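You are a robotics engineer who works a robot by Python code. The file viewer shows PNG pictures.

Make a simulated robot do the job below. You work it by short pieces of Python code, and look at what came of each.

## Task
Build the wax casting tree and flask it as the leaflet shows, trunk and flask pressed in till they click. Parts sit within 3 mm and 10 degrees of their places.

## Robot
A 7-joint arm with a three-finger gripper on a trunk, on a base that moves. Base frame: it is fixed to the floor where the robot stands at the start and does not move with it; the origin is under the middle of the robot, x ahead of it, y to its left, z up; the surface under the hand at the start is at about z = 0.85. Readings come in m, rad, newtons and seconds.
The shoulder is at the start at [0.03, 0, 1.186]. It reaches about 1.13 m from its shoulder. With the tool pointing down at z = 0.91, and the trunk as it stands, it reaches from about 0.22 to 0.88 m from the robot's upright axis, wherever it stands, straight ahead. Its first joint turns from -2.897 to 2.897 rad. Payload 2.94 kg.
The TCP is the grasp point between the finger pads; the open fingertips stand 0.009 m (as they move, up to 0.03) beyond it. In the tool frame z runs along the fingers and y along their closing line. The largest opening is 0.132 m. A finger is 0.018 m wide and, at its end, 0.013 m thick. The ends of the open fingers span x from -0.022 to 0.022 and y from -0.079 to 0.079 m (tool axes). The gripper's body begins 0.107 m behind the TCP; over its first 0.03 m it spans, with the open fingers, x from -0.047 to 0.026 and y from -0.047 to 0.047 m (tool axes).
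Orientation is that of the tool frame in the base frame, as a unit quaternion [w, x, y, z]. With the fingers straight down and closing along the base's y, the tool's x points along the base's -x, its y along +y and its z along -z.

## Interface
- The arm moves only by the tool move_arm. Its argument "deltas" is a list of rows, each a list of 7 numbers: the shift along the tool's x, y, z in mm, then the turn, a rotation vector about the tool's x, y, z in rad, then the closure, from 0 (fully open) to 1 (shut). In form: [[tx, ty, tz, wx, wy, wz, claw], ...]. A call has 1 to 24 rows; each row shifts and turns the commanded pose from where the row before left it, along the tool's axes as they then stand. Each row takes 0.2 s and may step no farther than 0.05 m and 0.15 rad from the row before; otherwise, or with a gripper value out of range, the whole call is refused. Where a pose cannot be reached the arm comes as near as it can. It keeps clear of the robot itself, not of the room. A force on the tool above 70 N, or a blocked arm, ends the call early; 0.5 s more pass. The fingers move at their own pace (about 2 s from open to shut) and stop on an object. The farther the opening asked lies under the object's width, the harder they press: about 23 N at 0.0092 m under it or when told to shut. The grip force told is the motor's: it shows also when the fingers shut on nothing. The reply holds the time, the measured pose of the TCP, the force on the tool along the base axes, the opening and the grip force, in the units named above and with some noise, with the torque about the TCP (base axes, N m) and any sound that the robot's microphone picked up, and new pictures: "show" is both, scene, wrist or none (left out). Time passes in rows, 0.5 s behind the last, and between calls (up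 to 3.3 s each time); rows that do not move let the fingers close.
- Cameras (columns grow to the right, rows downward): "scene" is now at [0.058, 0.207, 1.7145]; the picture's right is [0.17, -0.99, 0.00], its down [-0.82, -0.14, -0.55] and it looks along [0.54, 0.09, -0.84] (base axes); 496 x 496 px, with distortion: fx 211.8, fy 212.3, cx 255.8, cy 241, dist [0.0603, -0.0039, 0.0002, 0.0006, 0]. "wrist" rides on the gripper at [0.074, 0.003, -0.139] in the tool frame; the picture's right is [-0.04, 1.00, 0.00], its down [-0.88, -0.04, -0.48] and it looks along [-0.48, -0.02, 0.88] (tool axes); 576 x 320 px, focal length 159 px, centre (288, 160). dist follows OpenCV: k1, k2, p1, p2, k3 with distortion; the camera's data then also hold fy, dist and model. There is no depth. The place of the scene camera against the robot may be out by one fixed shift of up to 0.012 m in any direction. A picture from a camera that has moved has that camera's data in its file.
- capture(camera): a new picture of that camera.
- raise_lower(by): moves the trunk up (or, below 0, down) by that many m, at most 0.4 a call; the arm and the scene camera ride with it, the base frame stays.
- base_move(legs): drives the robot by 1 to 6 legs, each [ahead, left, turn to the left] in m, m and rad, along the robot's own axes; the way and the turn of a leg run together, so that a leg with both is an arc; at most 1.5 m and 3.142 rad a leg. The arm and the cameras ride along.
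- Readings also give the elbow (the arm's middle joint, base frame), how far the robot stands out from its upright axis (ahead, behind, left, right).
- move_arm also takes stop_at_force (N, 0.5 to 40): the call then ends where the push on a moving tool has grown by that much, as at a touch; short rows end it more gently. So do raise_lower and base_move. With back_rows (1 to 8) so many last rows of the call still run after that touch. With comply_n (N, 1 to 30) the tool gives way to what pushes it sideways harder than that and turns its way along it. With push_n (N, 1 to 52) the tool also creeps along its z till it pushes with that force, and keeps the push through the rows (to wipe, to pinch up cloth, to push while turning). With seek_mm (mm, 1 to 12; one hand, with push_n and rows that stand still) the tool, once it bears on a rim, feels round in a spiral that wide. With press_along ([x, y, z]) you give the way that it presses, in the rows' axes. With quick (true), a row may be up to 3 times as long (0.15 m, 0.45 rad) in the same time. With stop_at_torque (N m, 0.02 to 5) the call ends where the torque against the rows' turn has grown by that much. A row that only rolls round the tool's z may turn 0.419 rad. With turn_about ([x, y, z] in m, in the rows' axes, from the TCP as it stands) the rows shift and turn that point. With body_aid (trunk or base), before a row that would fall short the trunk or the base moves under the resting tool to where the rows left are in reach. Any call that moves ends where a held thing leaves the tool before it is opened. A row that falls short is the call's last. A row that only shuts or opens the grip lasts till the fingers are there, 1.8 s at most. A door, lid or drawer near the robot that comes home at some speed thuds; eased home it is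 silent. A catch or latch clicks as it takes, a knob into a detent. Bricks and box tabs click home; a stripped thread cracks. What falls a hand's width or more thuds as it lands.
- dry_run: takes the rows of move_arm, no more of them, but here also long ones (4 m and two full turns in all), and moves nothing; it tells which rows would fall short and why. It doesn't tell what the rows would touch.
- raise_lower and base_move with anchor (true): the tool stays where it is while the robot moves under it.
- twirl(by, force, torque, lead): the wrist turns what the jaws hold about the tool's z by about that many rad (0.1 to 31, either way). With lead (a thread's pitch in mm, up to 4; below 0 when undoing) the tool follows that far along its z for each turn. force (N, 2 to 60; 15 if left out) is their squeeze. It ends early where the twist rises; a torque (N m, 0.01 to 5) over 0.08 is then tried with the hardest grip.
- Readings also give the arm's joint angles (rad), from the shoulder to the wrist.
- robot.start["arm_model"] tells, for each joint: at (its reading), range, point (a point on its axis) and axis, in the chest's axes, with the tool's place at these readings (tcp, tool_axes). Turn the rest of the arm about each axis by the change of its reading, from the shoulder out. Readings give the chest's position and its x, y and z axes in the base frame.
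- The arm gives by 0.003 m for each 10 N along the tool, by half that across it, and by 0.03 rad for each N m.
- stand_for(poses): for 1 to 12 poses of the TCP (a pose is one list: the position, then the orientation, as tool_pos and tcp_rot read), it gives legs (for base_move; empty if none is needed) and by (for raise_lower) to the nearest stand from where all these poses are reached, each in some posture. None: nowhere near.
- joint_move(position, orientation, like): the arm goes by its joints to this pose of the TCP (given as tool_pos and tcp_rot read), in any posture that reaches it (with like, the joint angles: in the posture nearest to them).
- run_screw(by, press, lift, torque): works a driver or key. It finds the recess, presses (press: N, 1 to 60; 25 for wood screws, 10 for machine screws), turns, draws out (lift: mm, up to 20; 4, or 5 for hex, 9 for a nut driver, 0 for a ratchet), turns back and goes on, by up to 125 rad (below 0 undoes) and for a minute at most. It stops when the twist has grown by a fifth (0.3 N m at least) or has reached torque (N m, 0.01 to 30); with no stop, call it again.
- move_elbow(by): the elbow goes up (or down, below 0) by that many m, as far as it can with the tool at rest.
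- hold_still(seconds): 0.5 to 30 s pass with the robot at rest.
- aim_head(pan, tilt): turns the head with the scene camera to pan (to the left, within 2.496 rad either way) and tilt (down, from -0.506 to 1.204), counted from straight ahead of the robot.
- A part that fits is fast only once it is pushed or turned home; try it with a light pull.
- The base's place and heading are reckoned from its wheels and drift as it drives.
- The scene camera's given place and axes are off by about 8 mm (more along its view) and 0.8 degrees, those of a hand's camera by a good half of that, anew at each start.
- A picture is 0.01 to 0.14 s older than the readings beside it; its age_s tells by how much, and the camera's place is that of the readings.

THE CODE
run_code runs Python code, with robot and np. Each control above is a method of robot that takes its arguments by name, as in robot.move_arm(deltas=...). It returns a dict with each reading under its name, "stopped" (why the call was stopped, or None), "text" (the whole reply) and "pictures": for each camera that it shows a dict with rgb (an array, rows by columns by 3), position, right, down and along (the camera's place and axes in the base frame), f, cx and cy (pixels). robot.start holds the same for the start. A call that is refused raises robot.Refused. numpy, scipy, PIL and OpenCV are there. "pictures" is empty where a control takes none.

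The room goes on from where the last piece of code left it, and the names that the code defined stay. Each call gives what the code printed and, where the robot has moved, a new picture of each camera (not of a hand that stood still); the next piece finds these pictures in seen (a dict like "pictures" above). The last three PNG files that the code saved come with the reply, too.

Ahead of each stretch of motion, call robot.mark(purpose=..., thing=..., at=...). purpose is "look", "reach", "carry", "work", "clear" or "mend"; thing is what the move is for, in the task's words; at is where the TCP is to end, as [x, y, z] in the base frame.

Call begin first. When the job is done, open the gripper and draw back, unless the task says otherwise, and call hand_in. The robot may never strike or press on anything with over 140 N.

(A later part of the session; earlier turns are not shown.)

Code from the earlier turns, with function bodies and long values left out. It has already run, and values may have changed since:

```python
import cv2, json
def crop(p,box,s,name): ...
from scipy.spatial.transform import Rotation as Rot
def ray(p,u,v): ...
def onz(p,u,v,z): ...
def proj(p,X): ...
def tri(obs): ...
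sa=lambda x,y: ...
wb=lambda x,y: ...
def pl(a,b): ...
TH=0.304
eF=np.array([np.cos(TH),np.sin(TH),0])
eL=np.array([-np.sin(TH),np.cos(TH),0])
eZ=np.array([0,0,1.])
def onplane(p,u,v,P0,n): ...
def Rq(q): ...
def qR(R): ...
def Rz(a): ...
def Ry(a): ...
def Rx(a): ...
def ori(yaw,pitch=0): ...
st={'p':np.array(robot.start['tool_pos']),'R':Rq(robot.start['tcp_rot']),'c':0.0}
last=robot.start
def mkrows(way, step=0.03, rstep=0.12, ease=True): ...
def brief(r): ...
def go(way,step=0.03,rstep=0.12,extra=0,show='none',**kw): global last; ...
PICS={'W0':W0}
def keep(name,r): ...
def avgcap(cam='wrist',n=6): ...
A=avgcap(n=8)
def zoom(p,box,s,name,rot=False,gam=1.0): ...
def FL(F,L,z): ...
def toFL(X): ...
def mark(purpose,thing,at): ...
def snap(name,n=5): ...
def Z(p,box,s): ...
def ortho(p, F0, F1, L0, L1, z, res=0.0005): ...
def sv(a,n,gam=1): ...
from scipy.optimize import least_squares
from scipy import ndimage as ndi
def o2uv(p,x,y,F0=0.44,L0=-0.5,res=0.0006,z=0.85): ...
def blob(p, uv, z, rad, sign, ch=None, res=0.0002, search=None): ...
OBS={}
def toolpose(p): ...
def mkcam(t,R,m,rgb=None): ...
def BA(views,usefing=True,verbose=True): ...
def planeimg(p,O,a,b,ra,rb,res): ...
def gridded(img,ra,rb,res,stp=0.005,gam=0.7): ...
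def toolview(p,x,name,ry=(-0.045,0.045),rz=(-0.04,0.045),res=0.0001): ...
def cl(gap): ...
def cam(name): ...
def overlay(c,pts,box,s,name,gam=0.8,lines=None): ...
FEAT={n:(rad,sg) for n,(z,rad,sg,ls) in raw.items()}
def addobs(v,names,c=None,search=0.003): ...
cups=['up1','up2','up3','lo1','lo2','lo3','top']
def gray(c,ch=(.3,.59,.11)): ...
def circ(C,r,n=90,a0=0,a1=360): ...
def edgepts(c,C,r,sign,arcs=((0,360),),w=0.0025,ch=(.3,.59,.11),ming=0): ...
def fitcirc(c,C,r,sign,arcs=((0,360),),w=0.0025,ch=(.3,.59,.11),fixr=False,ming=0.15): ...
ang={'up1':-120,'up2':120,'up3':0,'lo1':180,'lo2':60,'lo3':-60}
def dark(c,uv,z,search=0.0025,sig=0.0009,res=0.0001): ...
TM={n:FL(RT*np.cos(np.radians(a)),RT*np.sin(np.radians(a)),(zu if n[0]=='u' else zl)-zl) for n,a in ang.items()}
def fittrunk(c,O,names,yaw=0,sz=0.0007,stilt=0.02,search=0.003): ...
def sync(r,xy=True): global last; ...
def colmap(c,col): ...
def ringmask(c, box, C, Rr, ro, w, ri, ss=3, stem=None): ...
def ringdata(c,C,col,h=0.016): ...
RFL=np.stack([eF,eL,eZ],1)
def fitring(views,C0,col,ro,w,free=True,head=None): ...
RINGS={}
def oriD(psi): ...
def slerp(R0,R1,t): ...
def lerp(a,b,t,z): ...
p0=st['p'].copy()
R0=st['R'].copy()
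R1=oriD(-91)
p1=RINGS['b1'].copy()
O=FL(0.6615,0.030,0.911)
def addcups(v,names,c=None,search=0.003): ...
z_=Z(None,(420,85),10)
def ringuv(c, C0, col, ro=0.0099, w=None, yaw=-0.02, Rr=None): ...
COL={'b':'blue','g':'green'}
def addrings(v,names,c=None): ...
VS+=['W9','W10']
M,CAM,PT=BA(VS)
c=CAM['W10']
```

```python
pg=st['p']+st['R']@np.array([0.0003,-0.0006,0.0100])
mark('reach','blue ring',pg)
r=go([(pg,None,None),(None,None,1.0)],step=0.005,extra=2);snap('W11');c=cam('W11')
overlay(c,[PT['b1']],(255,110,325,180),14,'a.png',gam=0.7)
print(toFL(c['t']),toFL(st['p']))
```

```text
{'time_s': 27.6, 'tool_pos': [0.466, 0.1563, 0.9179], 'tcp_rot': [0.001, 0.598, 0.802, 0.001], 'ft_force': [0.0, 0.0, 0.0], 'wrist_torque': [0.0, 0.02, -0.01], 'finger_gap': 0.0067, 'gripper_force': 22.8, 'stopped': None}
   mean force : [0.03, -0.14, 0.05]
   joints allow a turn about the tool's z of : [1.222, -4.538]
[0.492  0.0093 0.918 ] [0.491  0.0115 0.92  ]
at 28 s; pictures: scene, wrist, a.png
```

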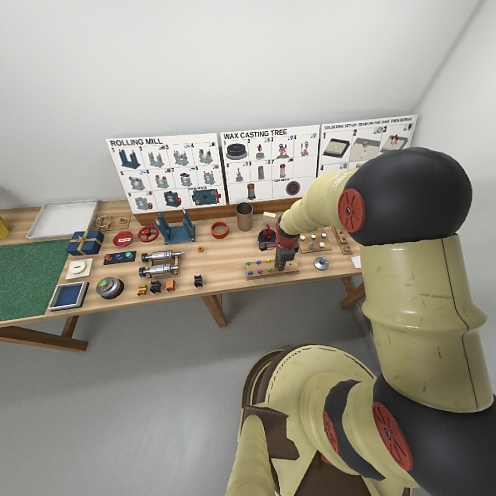

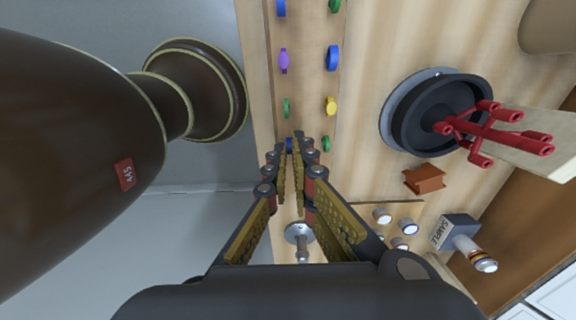

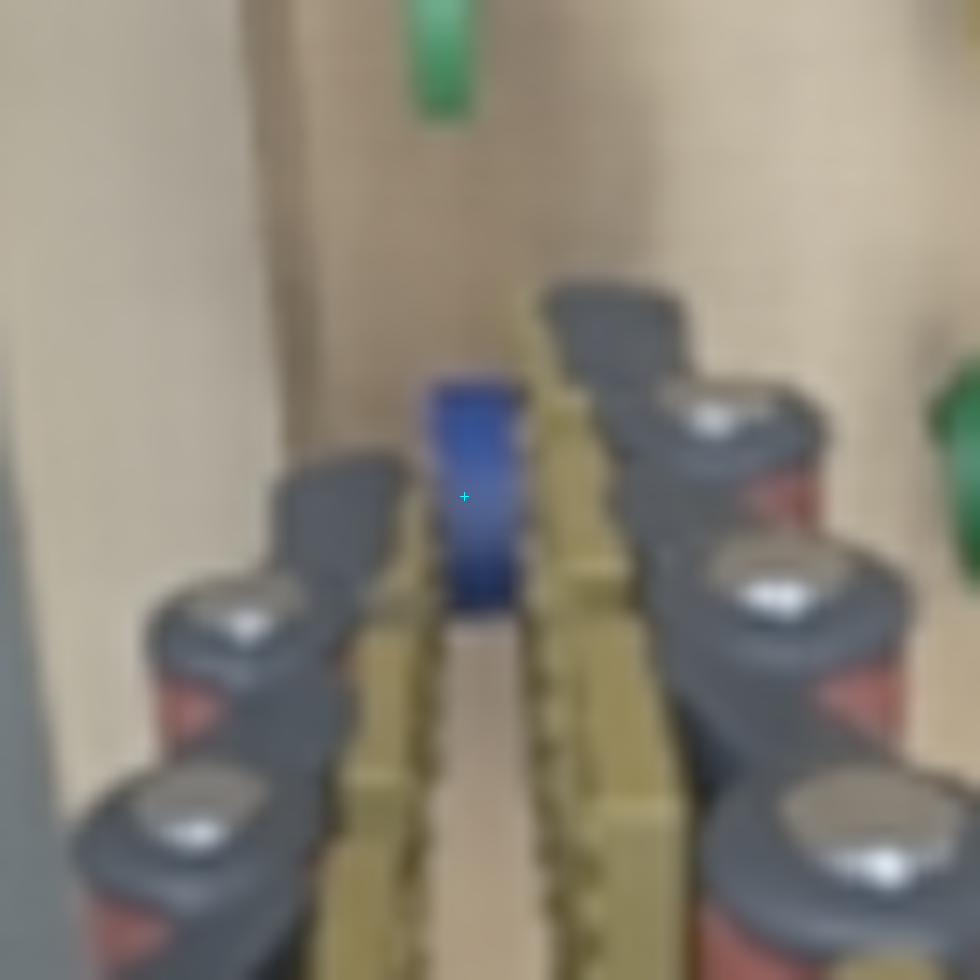

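```python
def locate(v,verbose=True):
    t,R=toolpose(PICS[v]);names=[n for n in OBS if v in OBS[n] and n in PT];P=np.array([PT[n] for n in names]);uv=np.array([OBS[n][v] for n in names])
    mk=lambda x:mkcam(t+x[:3],Rot.from_rotvec(x[3:]).as_matrix()@R,M,PICS[v]['rgb'])
    so=least_squares(lambda x:np.r_[((proj(mk(x),P)-uv)/0.25).ravel(),x[:3]/0.0007,x[3:]/0.0015],np.zeros(6),x_scale='jac',loss='soft_l1',f_scale=1.5)
    CAM[v]=mk(so.x)
    if verbose: print(v,'corr',so.x*1000,{n:round(float(e),2) for n,e in zip(names,np.linalg.norm(so.fun[:-6].reshape(-1,2),axis=1)*.25)})
    return CAM[v]
# rigid tree model
names=['up1','up2','up3','lo1','lo2','top']
so=least_squares(lambda x:np.r_[np.concatenate([(x[:3]+Rot.from_rotvec(x[3:]).apply(TM[n])-PT['T'+n])/[.0003,.0003,.0006] for n in names]),x[3:5]/0.005],np.r_[FL(0.66,0.03,0.912),0,0,0],x_scale='jac')
TO=so.x[:3];TW=so.x[3:];print(toFL(TO),TW,so.fun.round(1))
for n in cups: PT['T'+n]=TO+Rot.from_rotvec(TW).apply(TM[n])
for n in RINGS: RINGS[n]=PT[n].copy()
addobs('W11',['yel']);addrings('W11',['g1','g2','b2']);addcups('W11',['lo1','up1','up2','top'],search=0.003)
c=locate('W11');print(toFL(c['t']),c['R'].T@(PT['b1']-c['t'])*1000)
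def heldring(v,col,zc):
    # ring centre in tool axes from its two ends in the slit between the pads
    c=mkcam(np.zeros(3),np.eye(3),M,PICS[v]['rgb']);m=colmap(c,col)
    xs=np.arange(-0.02,0.02,0.0001);ys=np.arange(-0.008,0.008,0.0001)
    XX,YY=np.meshgrid(xs,ys,indexing='ij');uv=proj(c,np.stack([XX,YY,0*XX+zc],-1).reshape(-1,3))
    g=ndi.map_coordinates(m,[uv[:,1],uv[:,0]],order=3).reshape(XX.shape)
    px=g[:,65:95].mean(1);d=ndi.gaussian_filter1d(px,5,order=1);x0=xs[d[:200].argmax()];x1=xs[200+d[200:].argmin()]
    py=g[230:290].mean(0);d=ndi.gaussian_filter1d(py,5,order=1);y0=ys[d.argmax()];y1=ys[d.argmin()]
    o=c['position'];a0=np.arctan2(x0-o[0],zc-o[2]);a1=np.arctan2(x1-o[0],zc-o[2]);am=(a0+a1)/2
    C=np.array([o[0]+np.tan(am)*(zc-o[2]),(y0+y1)/2,zc]);print('held',C*1000,'r',np.sin((a1-a0)/2)*np.linalg.norm(C-o)*1000,'w',(y1-y0)*1000)
    return C
zc1=c['t'][2]-0.8822;H=heldring('W11','blue',zc1)
tyaw=np.degrees(TW[2])
Rp=oriD(-150+tyaw)@Rx(np.radians(5));pin=np.array([H[0],0,zc1+0.022])
bias=c['t']-st['p'];print(bias)
ph=PT['Tlo3']-Rp@(pin+[0,0,0.012])-bias*[0.5,0.5,1]
p0=st['p'].copy();R0=st['R'].copy();pa=ph-Rp[:,2]*0.028
mark('carry','blue ring',ph)
r=go([(p0+eZ*0.006,None,None),(p0+eZ*0.02,None,None),(lerp(p0,pa,0.12,0.975),slerp(R0,Rp,0.2),None),(lerp(p0,pa,0.5,1.015),slerp(R0,Rp,0.65),None),(lerp(p0,pa,0.92,1.02),Rp,None),(pa,None,None),(pa+(ph-pa)*0.6,None,None),(ph,None,None)],rstep=0.14,extra=2);snap('W12');c=cam('W12')
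overlay(c,[PT['T'+n] for n in cups],(235,90,345,190),9,'a.png',gam=0.7)
H=heldring('W12','blue',zc1)
```

```text
[0.66   0.0307 0.9117] [ 0.0004  0.0086 -0.0043] [-0.4  0.3  0.5 -0.9 -0.3  0.8 -0.6 -0.3 -0.2  1.8 -0.1 -1.2  1.   0.2 -0.5 -0.9  0.2  0.6  0.1  1.7]
W11 corr [-0.345   0.9795  0.5752 -0.2385 -0.3387  1.0855] {'yel': 0.9, 'Tup1': 0.15, 'Tup2': 0.16, 'Tlo1': 0.09, 'Ttop': 0.09, 'b2': 0.21, 'g1': 0.28, 'g2': 0.05}
[0.4919 0.0103 0.9186] [ 0.8687 -1.0432 35.7662]
held [ 1.1983  0.05   36.3692] r 9.032857775609017 w 6.299999999999962
[ 0.0012 -0.0008 -0.0014]
{'time_s': 30.9, 'tool_pos': [0.6396, 0.2087, 0.982], 'tcp_rot': [-0.038, 0.915, 0.402, -0.017], 'ft_force': [-0.3, -0.3, 0.3], 'wrist_torque': [-0.01, -0.01, 0.0], 'finger_gap': 0.0067, 'gripper_force': 22.7, 'stopped': None}
   mean force : [0.48, -0.17, 0.05]
   joints allow a turn about the tool's z of : [0.349, -5.411]
held [ 2.4292 -0.05   36.3692] r 9.792342449598953 w 5.299999999999968
at 31 s; pictures: scene, wrist, a.png
```

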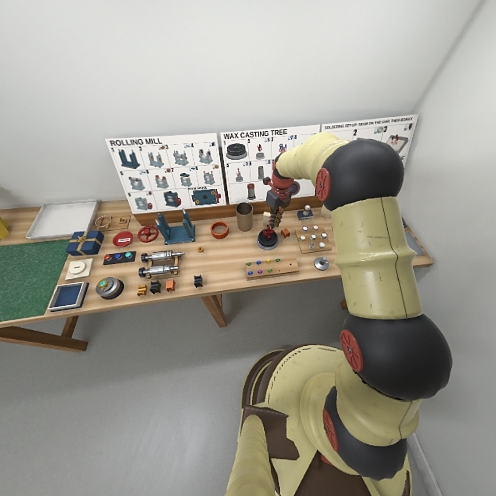

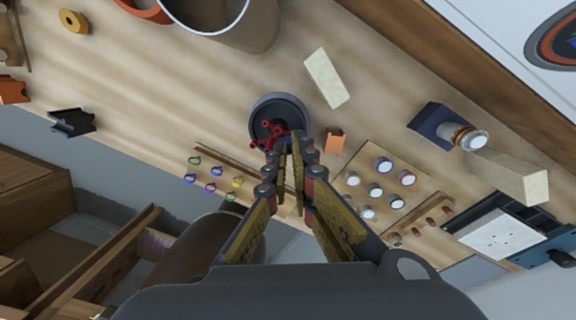

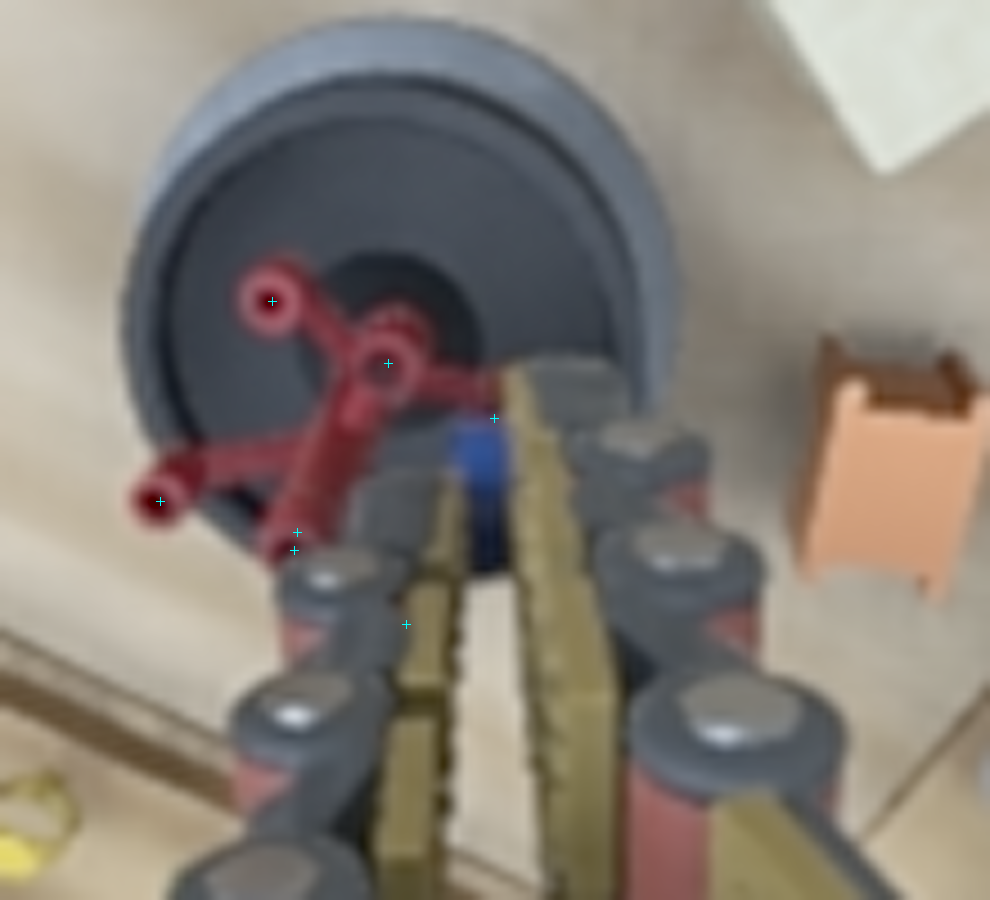

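```python
addcups('W12',['lo2','up2','up3']);addobs('W12',['j1','j2','j3','j4','j5'])
c=locate('W12');VS+=['W11','W12']
def intool(c,X): return c['R'].T@(X-c['t'])
for n in cups: print(n,intool(c,PT['T'+n])*1000)
print(toFL(c['t']-st['p'])*1000,Rot.from_matrix(st['R'].T@c['R']).as_rotvec())
M2,CAM2,PT2=BA(VS,verbose=False);print(M2)
def rigid(PT,names):
    so=least_squares(lambda x:np.r_[np.concatenate([(x[:3]+Rot.from_rotvec(x[3:]).apply(TM[n])-PT['T'+n])/[.0003,.0003,.0006] for n in names]),x[3:5]/0.005],np.r_[FL(0.66,0.03,0.912),0,0,0],x_scale='jac')
    for n in cups: PT['T'+n]=so.x[:3]+Rot.from_rotvec(so.x[3:]).apply(TM[n])
    print('tree',toFL(so.x[:3]),so.x[3:],np.abs(so.fun).max());return so.x[:3],so.x[3:]
rigid(PT2,names);print(intool(CAM2['W12'],PT2['Tlo3'])*1000,intool(CAM2['W11'],PT2['b1'])*1000)
def side(vs,box,s,name,gam=0.6):
    a=np.concatenate([cv2.resize(np.asarray(PICS[v]['rgb'],np.float32)[box[1]:box[3],box[0]:box[2]],None,fx=s,fy=s,interpolation=cv2.INTER_CUBIC) for v in vs],1);sv(a,name,gam)
side(['W11','W12'],(272,122,306,166),18,'a.png')
S=avgcap('scene',4);zoom(S,(240,195,300,255),15,'b.png')
```

```text
W12 corr [ 0.8154 -0.1137  0.4834 -1.6262  0.1301 -1.0278] {'j1': 0.39, 'j2': 0.3, 'j3': 0.37, 'j4': 0.02, 'j5': 0.19, 'Tup2': 0.08, 'Tup3': 0.33, 'Tlo2': 0.13}
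up1 [-18.8543 -12.6018  40.5862]
up2 [ -0.2219 -44.6418  43.1342]
up3 [ 18.2965 -12.5216  40.7705]
lo1 [-18.9794 -31.551   74.0674]
lo2 [ 18.1714 -31.4708  74.2516]
lo3 [-0.4611  0.5692 71.7036]
top [ -0.178  -24.478   25.5201]
[ 1.5572  0.9255 -0.0282] [-0.0043 -0.0006 -0.0017]
[-0.0009 -0.0019  0.003  -0.0009  0.0108 -0.001   0.0007 -0.5237 -0.5119]
tree [0.6597 0.0309 0.9125] [ 0.0003  0.0048 -0.0053] 1.5268132905899015
[-0.2194  0.6904 70.539 ] [ 1.1502 -1.0679 34.9214]
at 31 s; pictures: a.png, b.png
```

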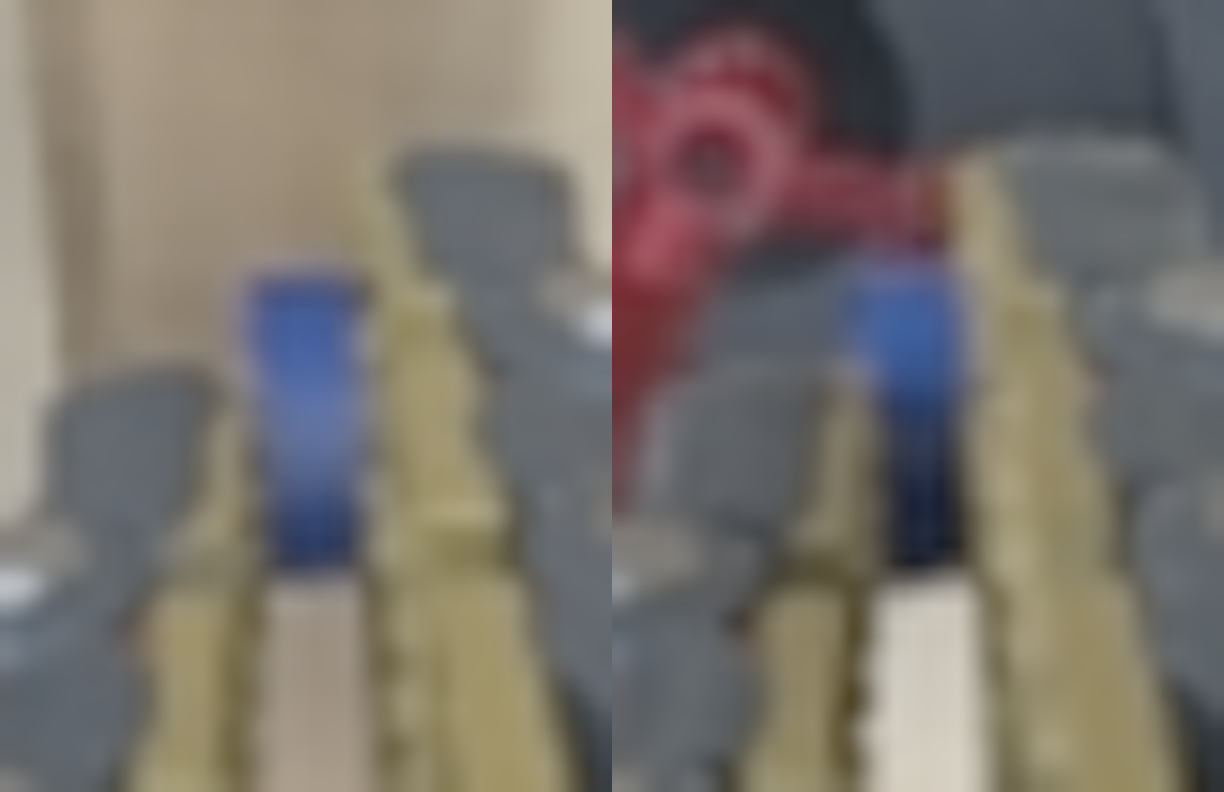

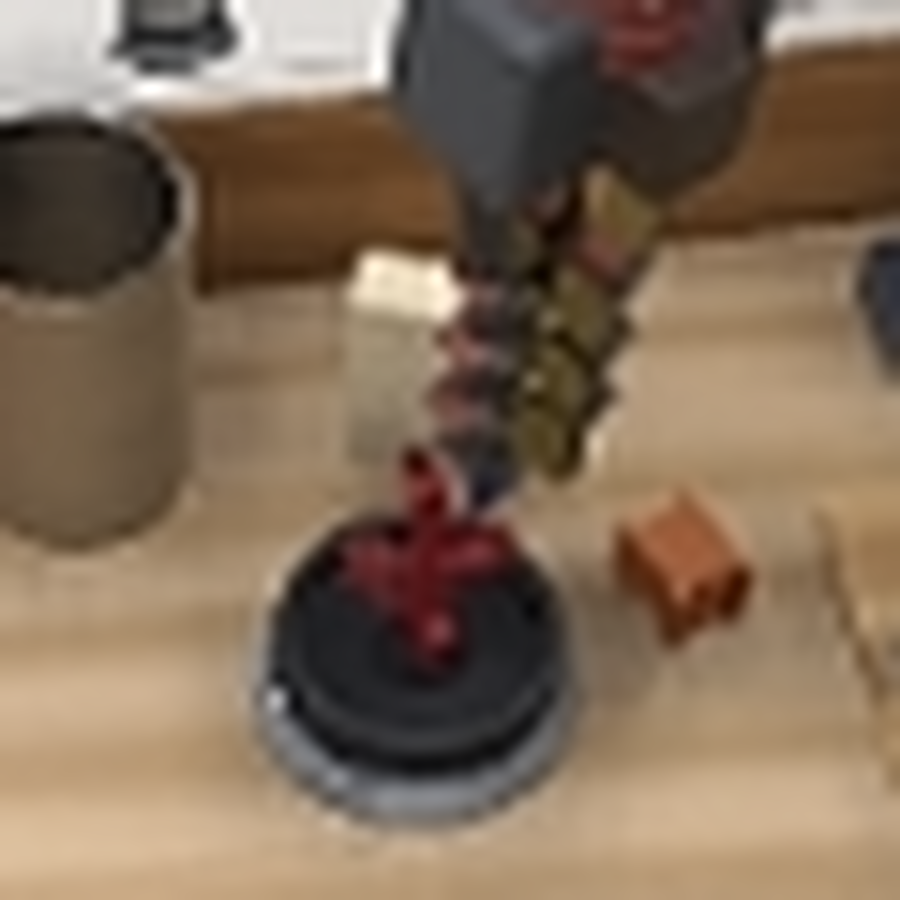

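```python
M,CAM,PT=M2,CAM2,PT2
for n in RINGS: RINGS[n]=PT[n].copy()
def rel(d): return st['p']+st['R']@(np.array(d,float)/1000)
p1=rel([-1.6,0.75,9])
mark('carry','blue ring',rel([-1.6,0.75,19]))
r=go([(p1,None,None)],step=0.005,extra=1);snap('W13')
addcups('W13',['lo2','up2','up3']);addobs('W13',['j1','j2','j3','j4','j5']);c=locate('W13')
print(intool(c,PT['Tlo3'])*1000,intool(c,PT['Ttop'])*1000)
overlay(c,[PT['T'+n] for n in cups],(235,90,345,190),9,'a.png',gam=0.7)
```

```text
{'time_s': 31.8, 'tool_pos': [0.6385, 0.2059, 0.9741], 'tcp_rot': [-0.038, 0.915, 0.402, -0.016], 'ft_force': [0.7, -0.2, 0.1], 'wrist_torque': [0.01, 0.0, 0.02], 'finger_gap': 0.0067, 'gripper_force': 22.2, 'stopped': None}
   joints allow a turn about the tool's z of : [0.349, -5.411]
W13 corr [ 0.126   0.5895  0.2633 -0.8837  0.1493 -1.2338] {'j1': 0.55, 'j2': 0.15, 'j3': 0.24, 'j4': 0.13, 'j5': 0.07, 'Tup2': 0.15, 'Tup3': 0.17, 'Tlo2': 0.2}
[ 2.1971  0.1808 62.1005] [  2.47   -25.0405  16.0118]
at 32 s; pictures: scene, wrist, a.png
```

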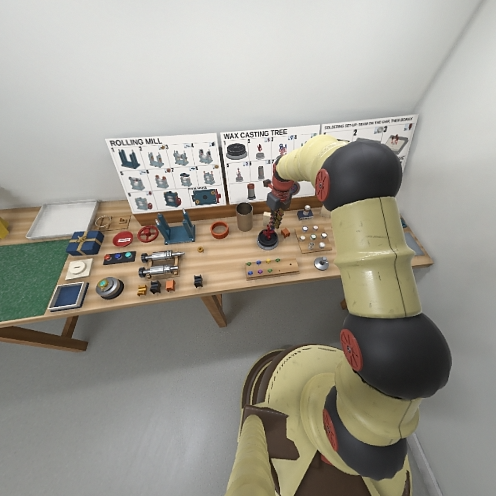

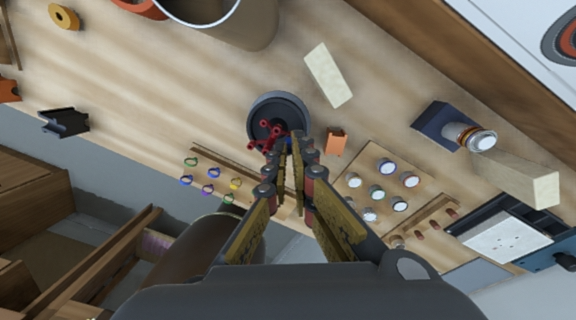

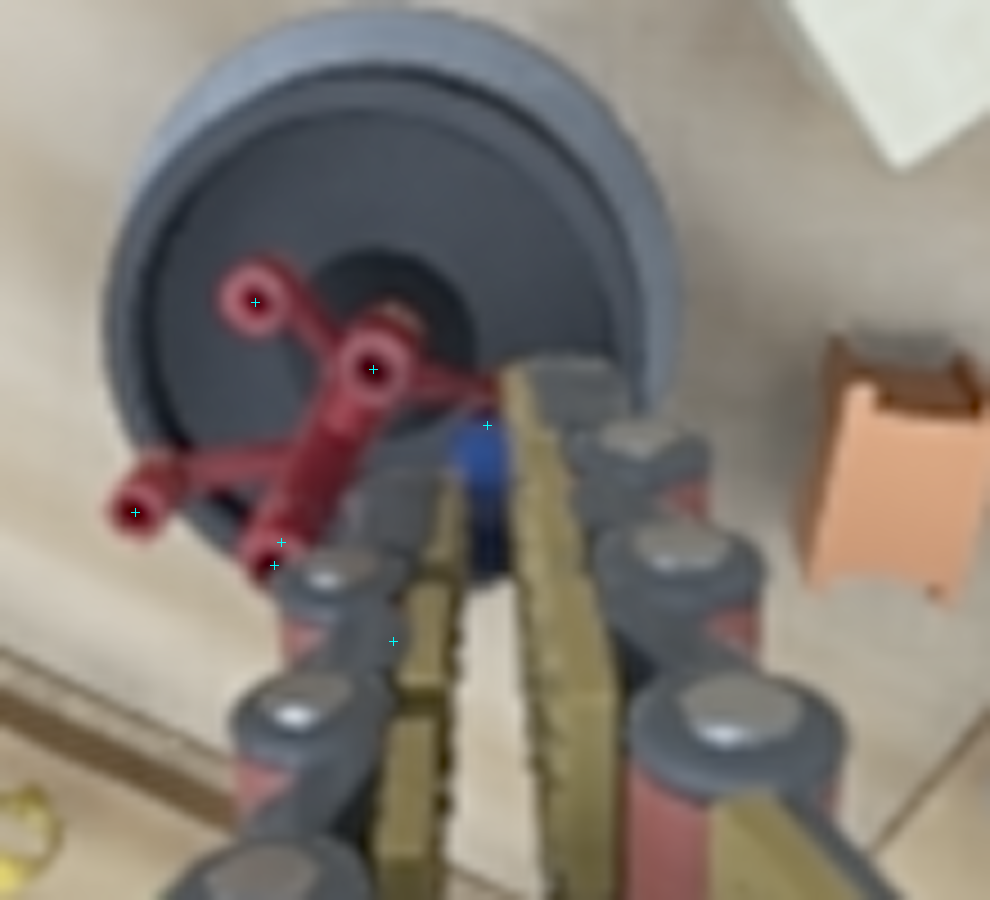

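```python
p1=rel([0.7,0.2,1.5]);p2=rel([0.7,0.2,11.5]);Rp=st['R'].copy()
r=go([(p1,None,None),(p2,None,None)],step=0.0018,stop_at_force=2.5);print(r['text']);snap('W14')
addcups('W14',['lo2','up2','up3']);addobs('W14',['j1','j2','j3','j4','j5']);c=locate('W14')
print(intool(c,PT['Tlo3'])*1000,intool(c,PT['Ttop'])*1000)
overlay(c,[PT['T'+n] for n in cups],(235,90,345,190),9,'a.png',gam=0.7)
zoom(PICS['W14'],(165,145,250,215),12,'b.png')
```

```text
{'time_s': 34.0, 'tool_pos': [0.6406, 0.2084, 0.9631], 'tcp_rot': [-0.038, 0.915, 0.402, -0.015], 'ft_force': [2.0, 0.4, -0.1], 'wrist_torque': [0.07, -0.09, 0.0], 'finger_gap': 0.0067, 'gripper_force': 22.3, 'stopped': "stopped in row 7: the force on the tool changed by as much as was asked; the commanded pose now lies on the row's line, as far along as the tool got"}
   joints allow a turn about the tool's z of : [0.349, -5.411]
   stopped in row 7 : the force on the tool changed by as much as was asked; the commanded pose now lies on the row's line, as far along as the tool got
time_s: 34.0
tool_pos: [0.6406, 0.2084, 0.9631]
tcp_rot: [-0.038, 0.915, 0.402, -0.015]
ft_force: [2.0, 0.4, -0.1]
wrist_torque: [0.07, -0.09, 0.0]
finger_gap: 0.0067
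gripper_force: 22.3
joint angles: [-0.297, 0.478, 0.48, 1.34, 0.096, 0.878, 2.548]
elbow: [0.3248, 0.0906, 1.4801]
joints allow a turn about the tool's z of: [0.349, -5.411]
trunk travel left (down, up): [-0.25, 0.29]
robot x, y, heading: [0.0027, -0.0018, 0.002]
stands out: [0.724, 0.27, 0.29, 0.27]
chest position: [0.0067, 0.0023, 1.1857]
chest axes: [[1.0, 0.0, -0.0057], [0.0, 1.0, -0.0026], [0.0057, 0.0026, 1.0]]
head pan, tilt: [0.166, 0.986]
stopped in row 7: the force on the tool changed by as much as was asked; the commanded pose now lies on the row's line, as far along as the tool got
W14 corr [-1.132  -0.1462 -0.2942 -0.0849  0.1711 -0.3721] {'j1': 0.58, 'j2': 0.26, 'j3': 0.13, 'j4': 0.24, 'j5': 0.19, 'Tup2': 0.15, 'Tup3': 0.15, 'Tlo2': 0.02}
[ 1.451  -1.2371 51.2174] [  1.8697 -26.3719   5.0826]
at 34 s; pictures: scene, wrist, a.png, b.png
```

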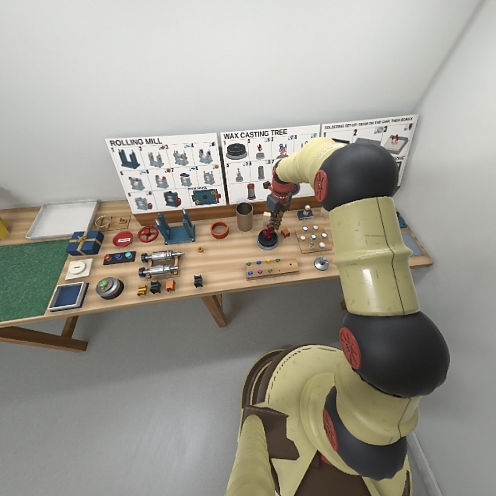

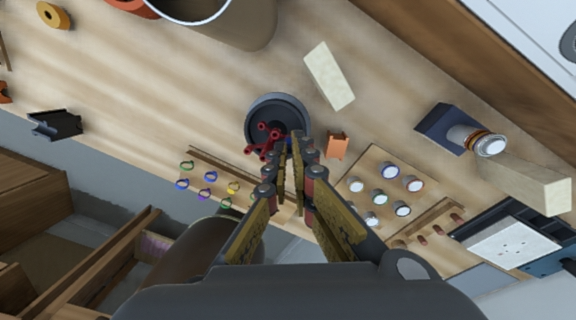

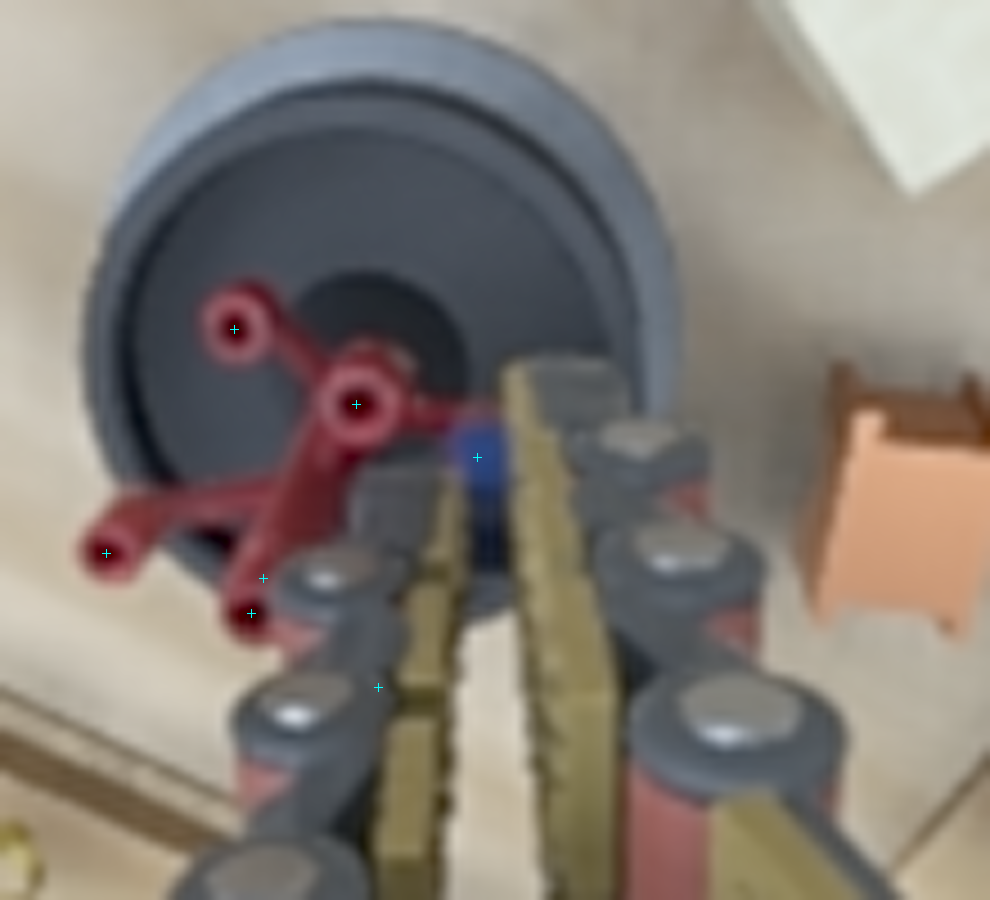

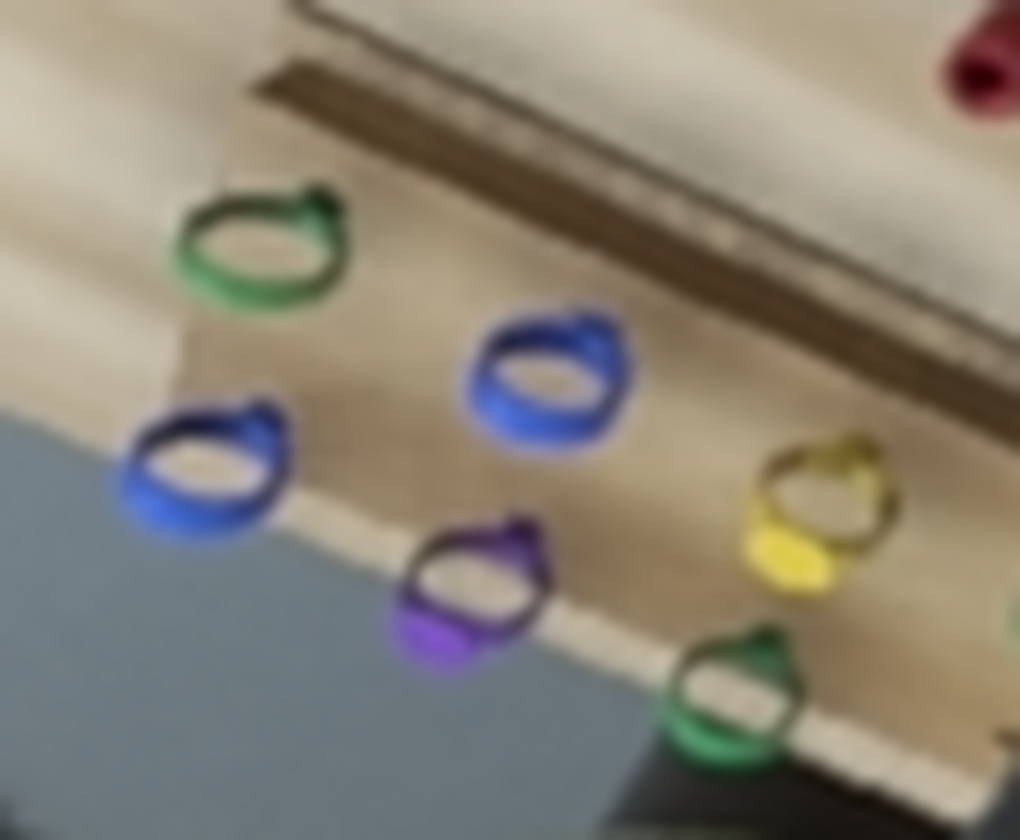

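```python
t0=np.mean([PT[n] for n in ang],0)
for v in OBS['rhole']:
    o,d=ray(CAM[v],*OBS['rhole'][v]);s=((t0-o)[:2]@d[:2])/(d[:2]@d[:2]);print(v,toFL(o+s*d),toFL(t0))
print({n:round(RINGS[n][2],4) for n in RINGS},PT['paper1'][2],PT['hole'][2])
c=CAM['W14']
ra=(0.03,0.16);rb=(-0.90,-0.86)
a=gridded(planeimg(c,eF*0.4915,eL,-eZ,ra,rb,0.0001),ra,rb,0.0001);b=gridded(planeimg(c,eF*0.536,eL,-eZ,ra,rb,0.0001),ra,rb,0.0001)
sv(np.concatenate([a,b]),'a.png')
zoom(A,(215,150,310,198),16,'b.png',True)
zoom(A,(385,108,405,132),30,'c.png',True)
```

```text
W6 [ 0.5119 -0.0427  0.869 ] [ 0.5125 -0.0431  0.9075]
W7 [ 0.5118 -0.0426  0.8692] [ 0.5125 -0.0431  0.9075]
W8 [ 0.5116 -0.0425  0.8692] [ 0.5125 -0.0431  0.9075]
W9 [ 0.5122 -0.0429  0.8685] [ 0.5125 -0.0431  0.9075]
{'b1': np.float64(0.8833), 'b2': np.float64(0.8821), 'b3': np.float64(0.8828), 'g1': np.float64(0.8835), 'g2': np.float64(0.8823), 'g3': np.float64(0.8823)} 0.8524979476106191 0.8866360794561858
at 34 s; pictures: a.png, b.png, c.png
```

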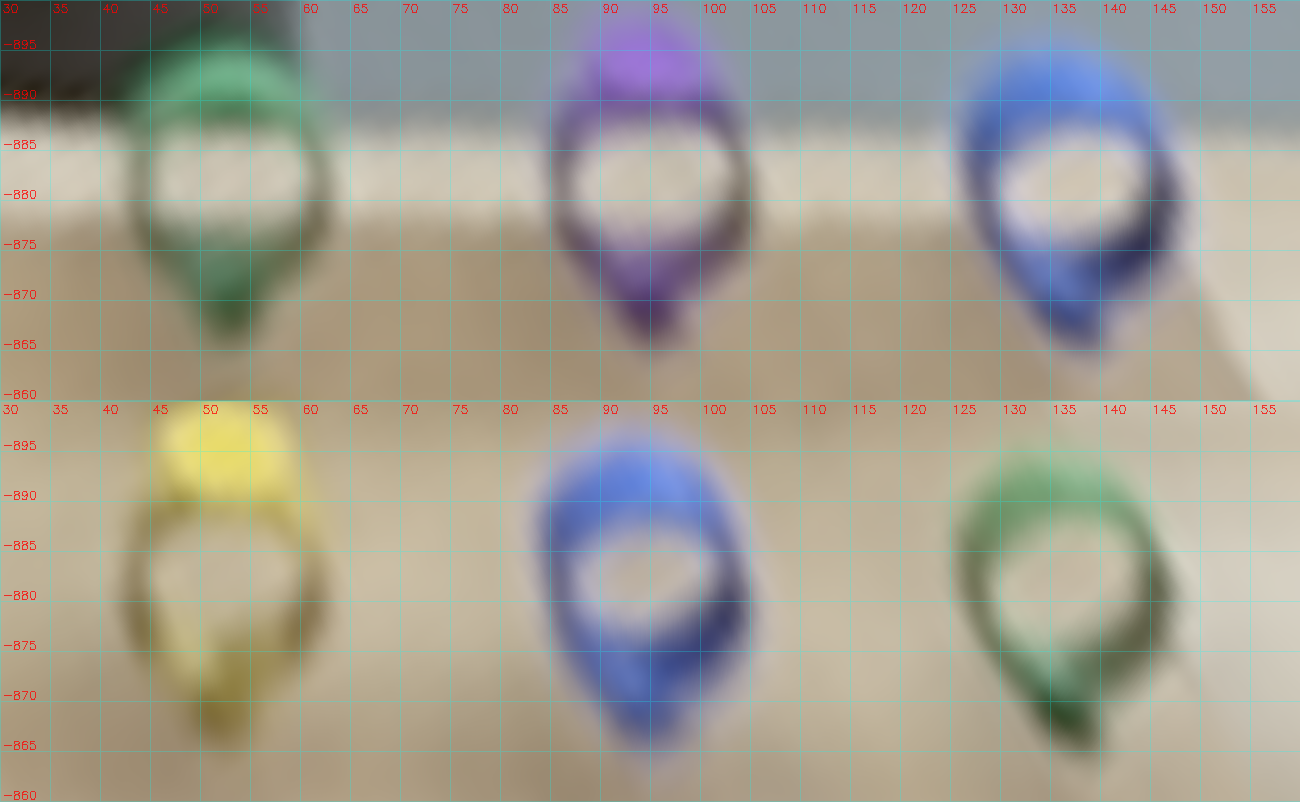

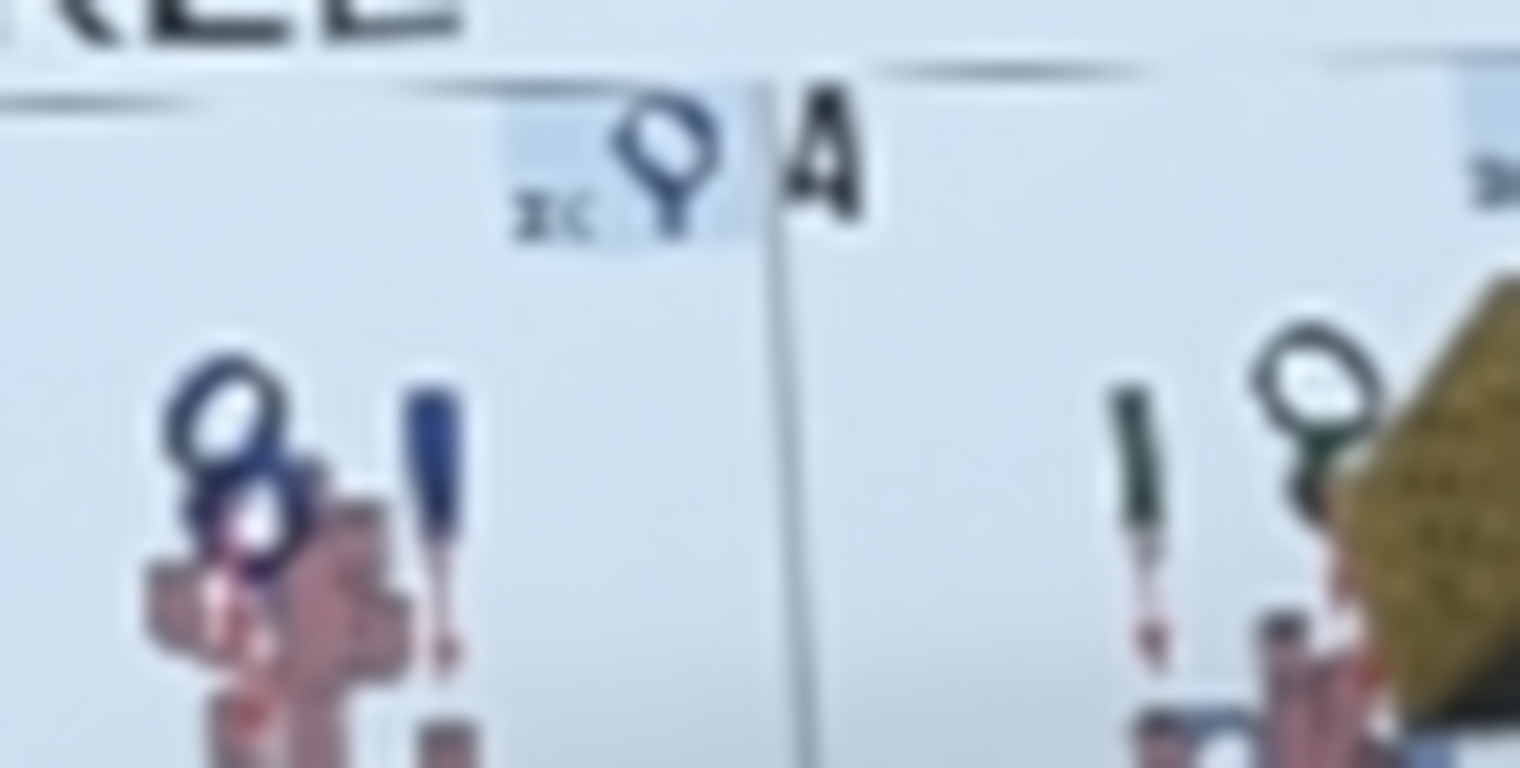

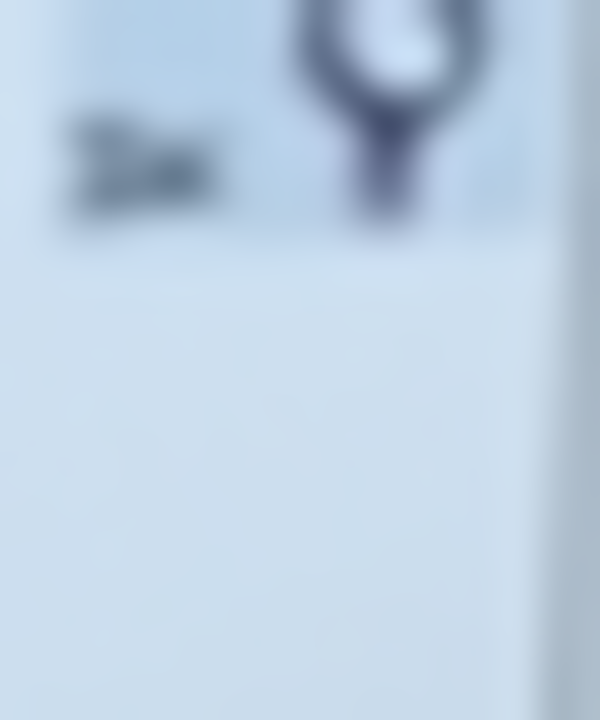

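```python
st['R']=Rp;st['p']=CAM['W14']['t'].copy()
p2=rel([0.3,0,3.0]);mark('carry','blue ring',p2)
r=go([(p2,None,None)],step=0.001,extra=3,stop_at_force=4);snap('W15')
addcups('W15',['lo2','up2','up3']);addobs('W15',['j1','j2','j3','j4','j5']);c=locate('W15')
print(intool(c,PT['Tlo3'])*1000,intool(c,PT['Ttop'])*1000)
print(c['R'].T@np.array(r.get('mean force',r['ft_force'])),c['R'].T@np.array(r['wrist_torque']))
side(['W13','W14','W15'],(255,122,306,172),10,'a.png')
```

```text
{'time_s': 35.2, 'tool_pos': [0.6406, 0.2083, 0.9631], 'tcp_rot': [-0.039, 0.915, 0.402, -0.016], 'ft_force': [0.8, 0.6, 0.1], 'wrist_torque': [0.06, 0.03, 0.0], 'finger_gap': 0.0067, 'gripper_force': 22.9, 'stopped': "stopped in row 3: the force on the tool changed by as much as was asked; the commanded pose now lies on the row's line, as far along as the tool got"}
   joints allow a turn about the tool's z of : [0.349, -5.411]
   stopped in row 3 : the force on the tool changed by as much as was asked; the commanded pose now lies on the row's line, as far along as the tool got
W15 corr [-1.1332 -0.7378 -0.1192  0.0439 -0.0506  0.3089] {'j1': 0.59, 'j2': 0.24, 'j3': 0.17, 'j4': 0.15, 'j5': 0.21, 'Tup2': 0.03, 'Tup3': 0.23, 'Tlo2': 0.19}
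[ 1.5742 -1.1177 51.1621] [  1.8777 -26.3506   5.0799]
[ 0.983   0.1748 -0.1146] [ 0.0627  0.0238 -0.002 ]
at 35 s; pictures: scene, wrist, a.png
```

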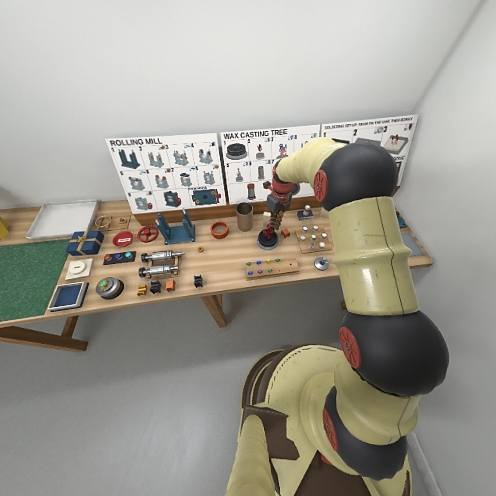

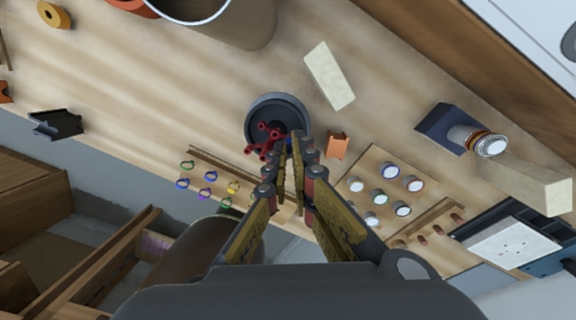

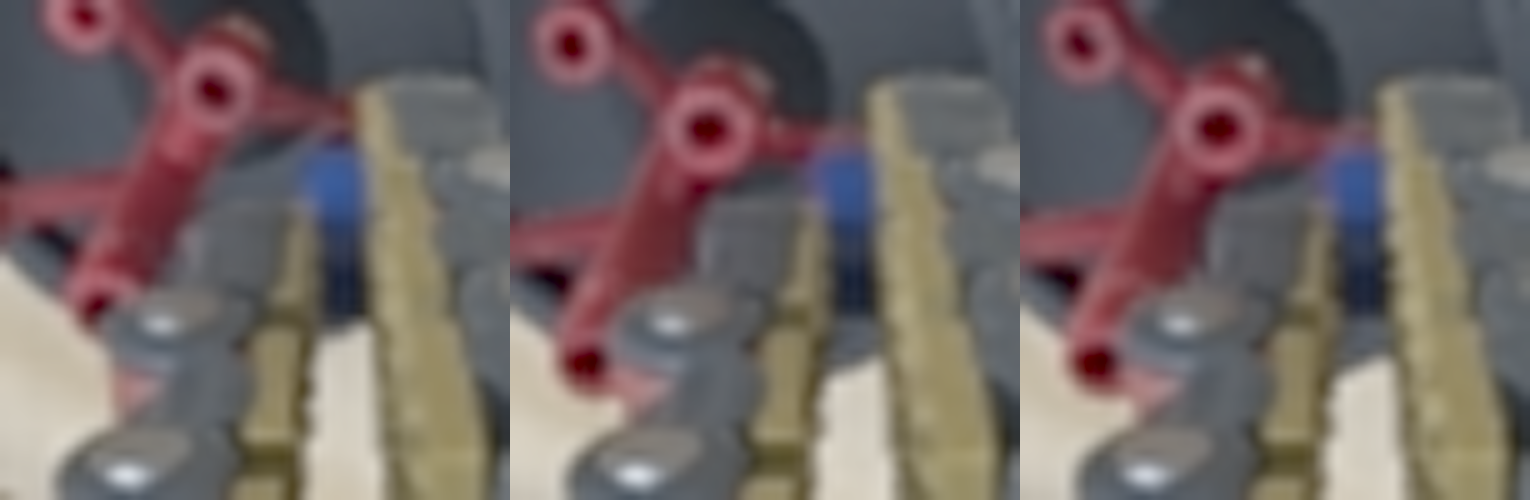

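```python
st['R']=Rp;st['p']=CAM['W15']['t'].copy()
mark('clear','blue ring',rel([0,0,-30]))
r=go([(None,None,cl(0.0085))],extra=2);snap('W16')
side(['W15','W16'],(255,122,306,172),14,'a.png')
```

```text
{'time_s': 36.1, 'tool_pos': [0.6403, 0.208, 0.9633], 'tcp_rot': [-0.039, 0.915, 0.402, -0.018], 'ft_force': [-0.3, 0.8, 2.2], 'wrist_torque': [0.03, -0.01, 0.01], 'finger_gap': 0.0081, 'gripper_force': 0.1, 'stopped': None}
   mean force : [0.06, 0.61, 1.44]
   joints allow a turn about the tool's z of : [0.349, -5.411]
at 36 s; pictures: scene, wrist, a.png
```

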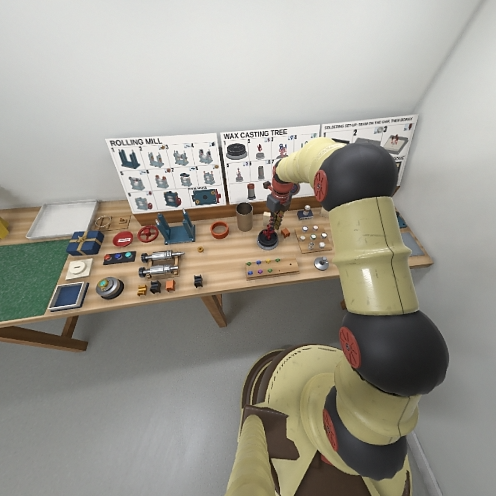

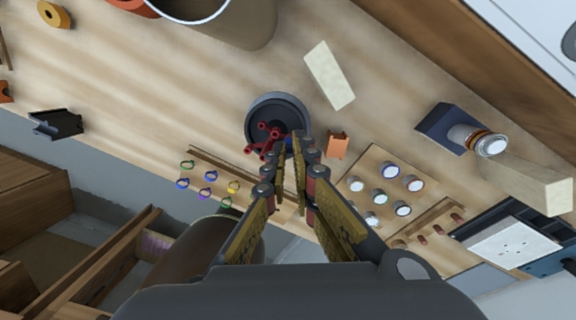

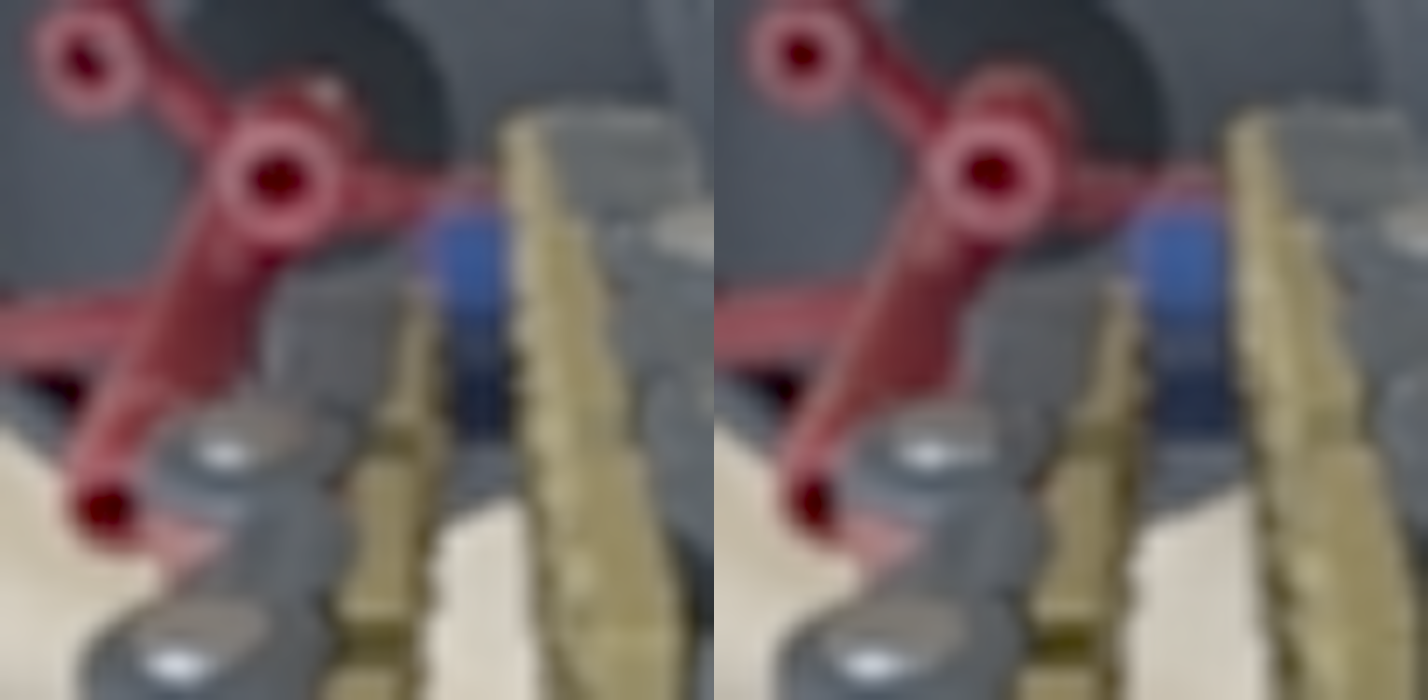

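```python
def toring(C,psi,thing,gap=0.018,zh=0.929,up=30):
    p0=rel([0,0,-up]);R0=st['R'].copy();R1=oriD(psi);p1=C.copy();p1[2]=zh
    return p0,R0,p1,R1
p0,R0,p1,R1=toring(RINGS['b2'],-91,'blue ring')
r=go([(rel([0,0.2,-6]),None,None),(rel([0,0.5,-18]),None,None),(rel([0,0.5,-34]),None,None)]);snap('W17')
p0=st['p'].copy()
mark('reach','blue ring',p1)
r=go([(lerp(p0,p1,0.1,1.006),slerp(R0,R1,0.12),cl(0.018)),(lerp(p0,p1,0.5,1.0),slerp(R0,R1,0.55),None),(lerp(p0,p1,0.94,0.952),R1,None),(p1+eZ*0.007,R1,None),(p1,R1,None)],rstep=0.14,extra=1);snap('W18');c=cam('W18')
overlay(cam('W17'),None,(235,90,345,190),9,'a.png',gam=0.7)
overlay(c,[PT['T'+n] for n in cups],(360,130,480,230),9,'b.png',gam=0.7)
```

```text
{'time_s': 37.8, 'tool_pos': [0.6403, 0.2056, 0.9968], 'tcp_rot': [-0.038, 0.915, 0.401, -0.016], 'ft_force': [-0.4, -0.1, -1.1], 'wrist_torque': [-0.03, 0.0, 0.0], 'finger_gap': 0.0081, 'gripper_force': 0.1, 'stopped': None}
   joints allow a turn about the tool's z of : [0.349, -5.411]
{'time_s': 41.0, 'tool_pos': [0.4831, 0.2502, 0.928], 'tcp_rot': [0.0, 0.599, 0.801, -0.003], 'ft_force': [0.1, -0.1, -0.3], 'wrist_torque': [0.0, 0.0, -0.05], 'finger_gap': 0.0182, 'gripper_force': 0.1, 'stopped': None}
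   joints allow a turn about the tool's z of : [1.222, -4.712]
at 41 s; pictures: scene, wrist, a.png, b.png
```

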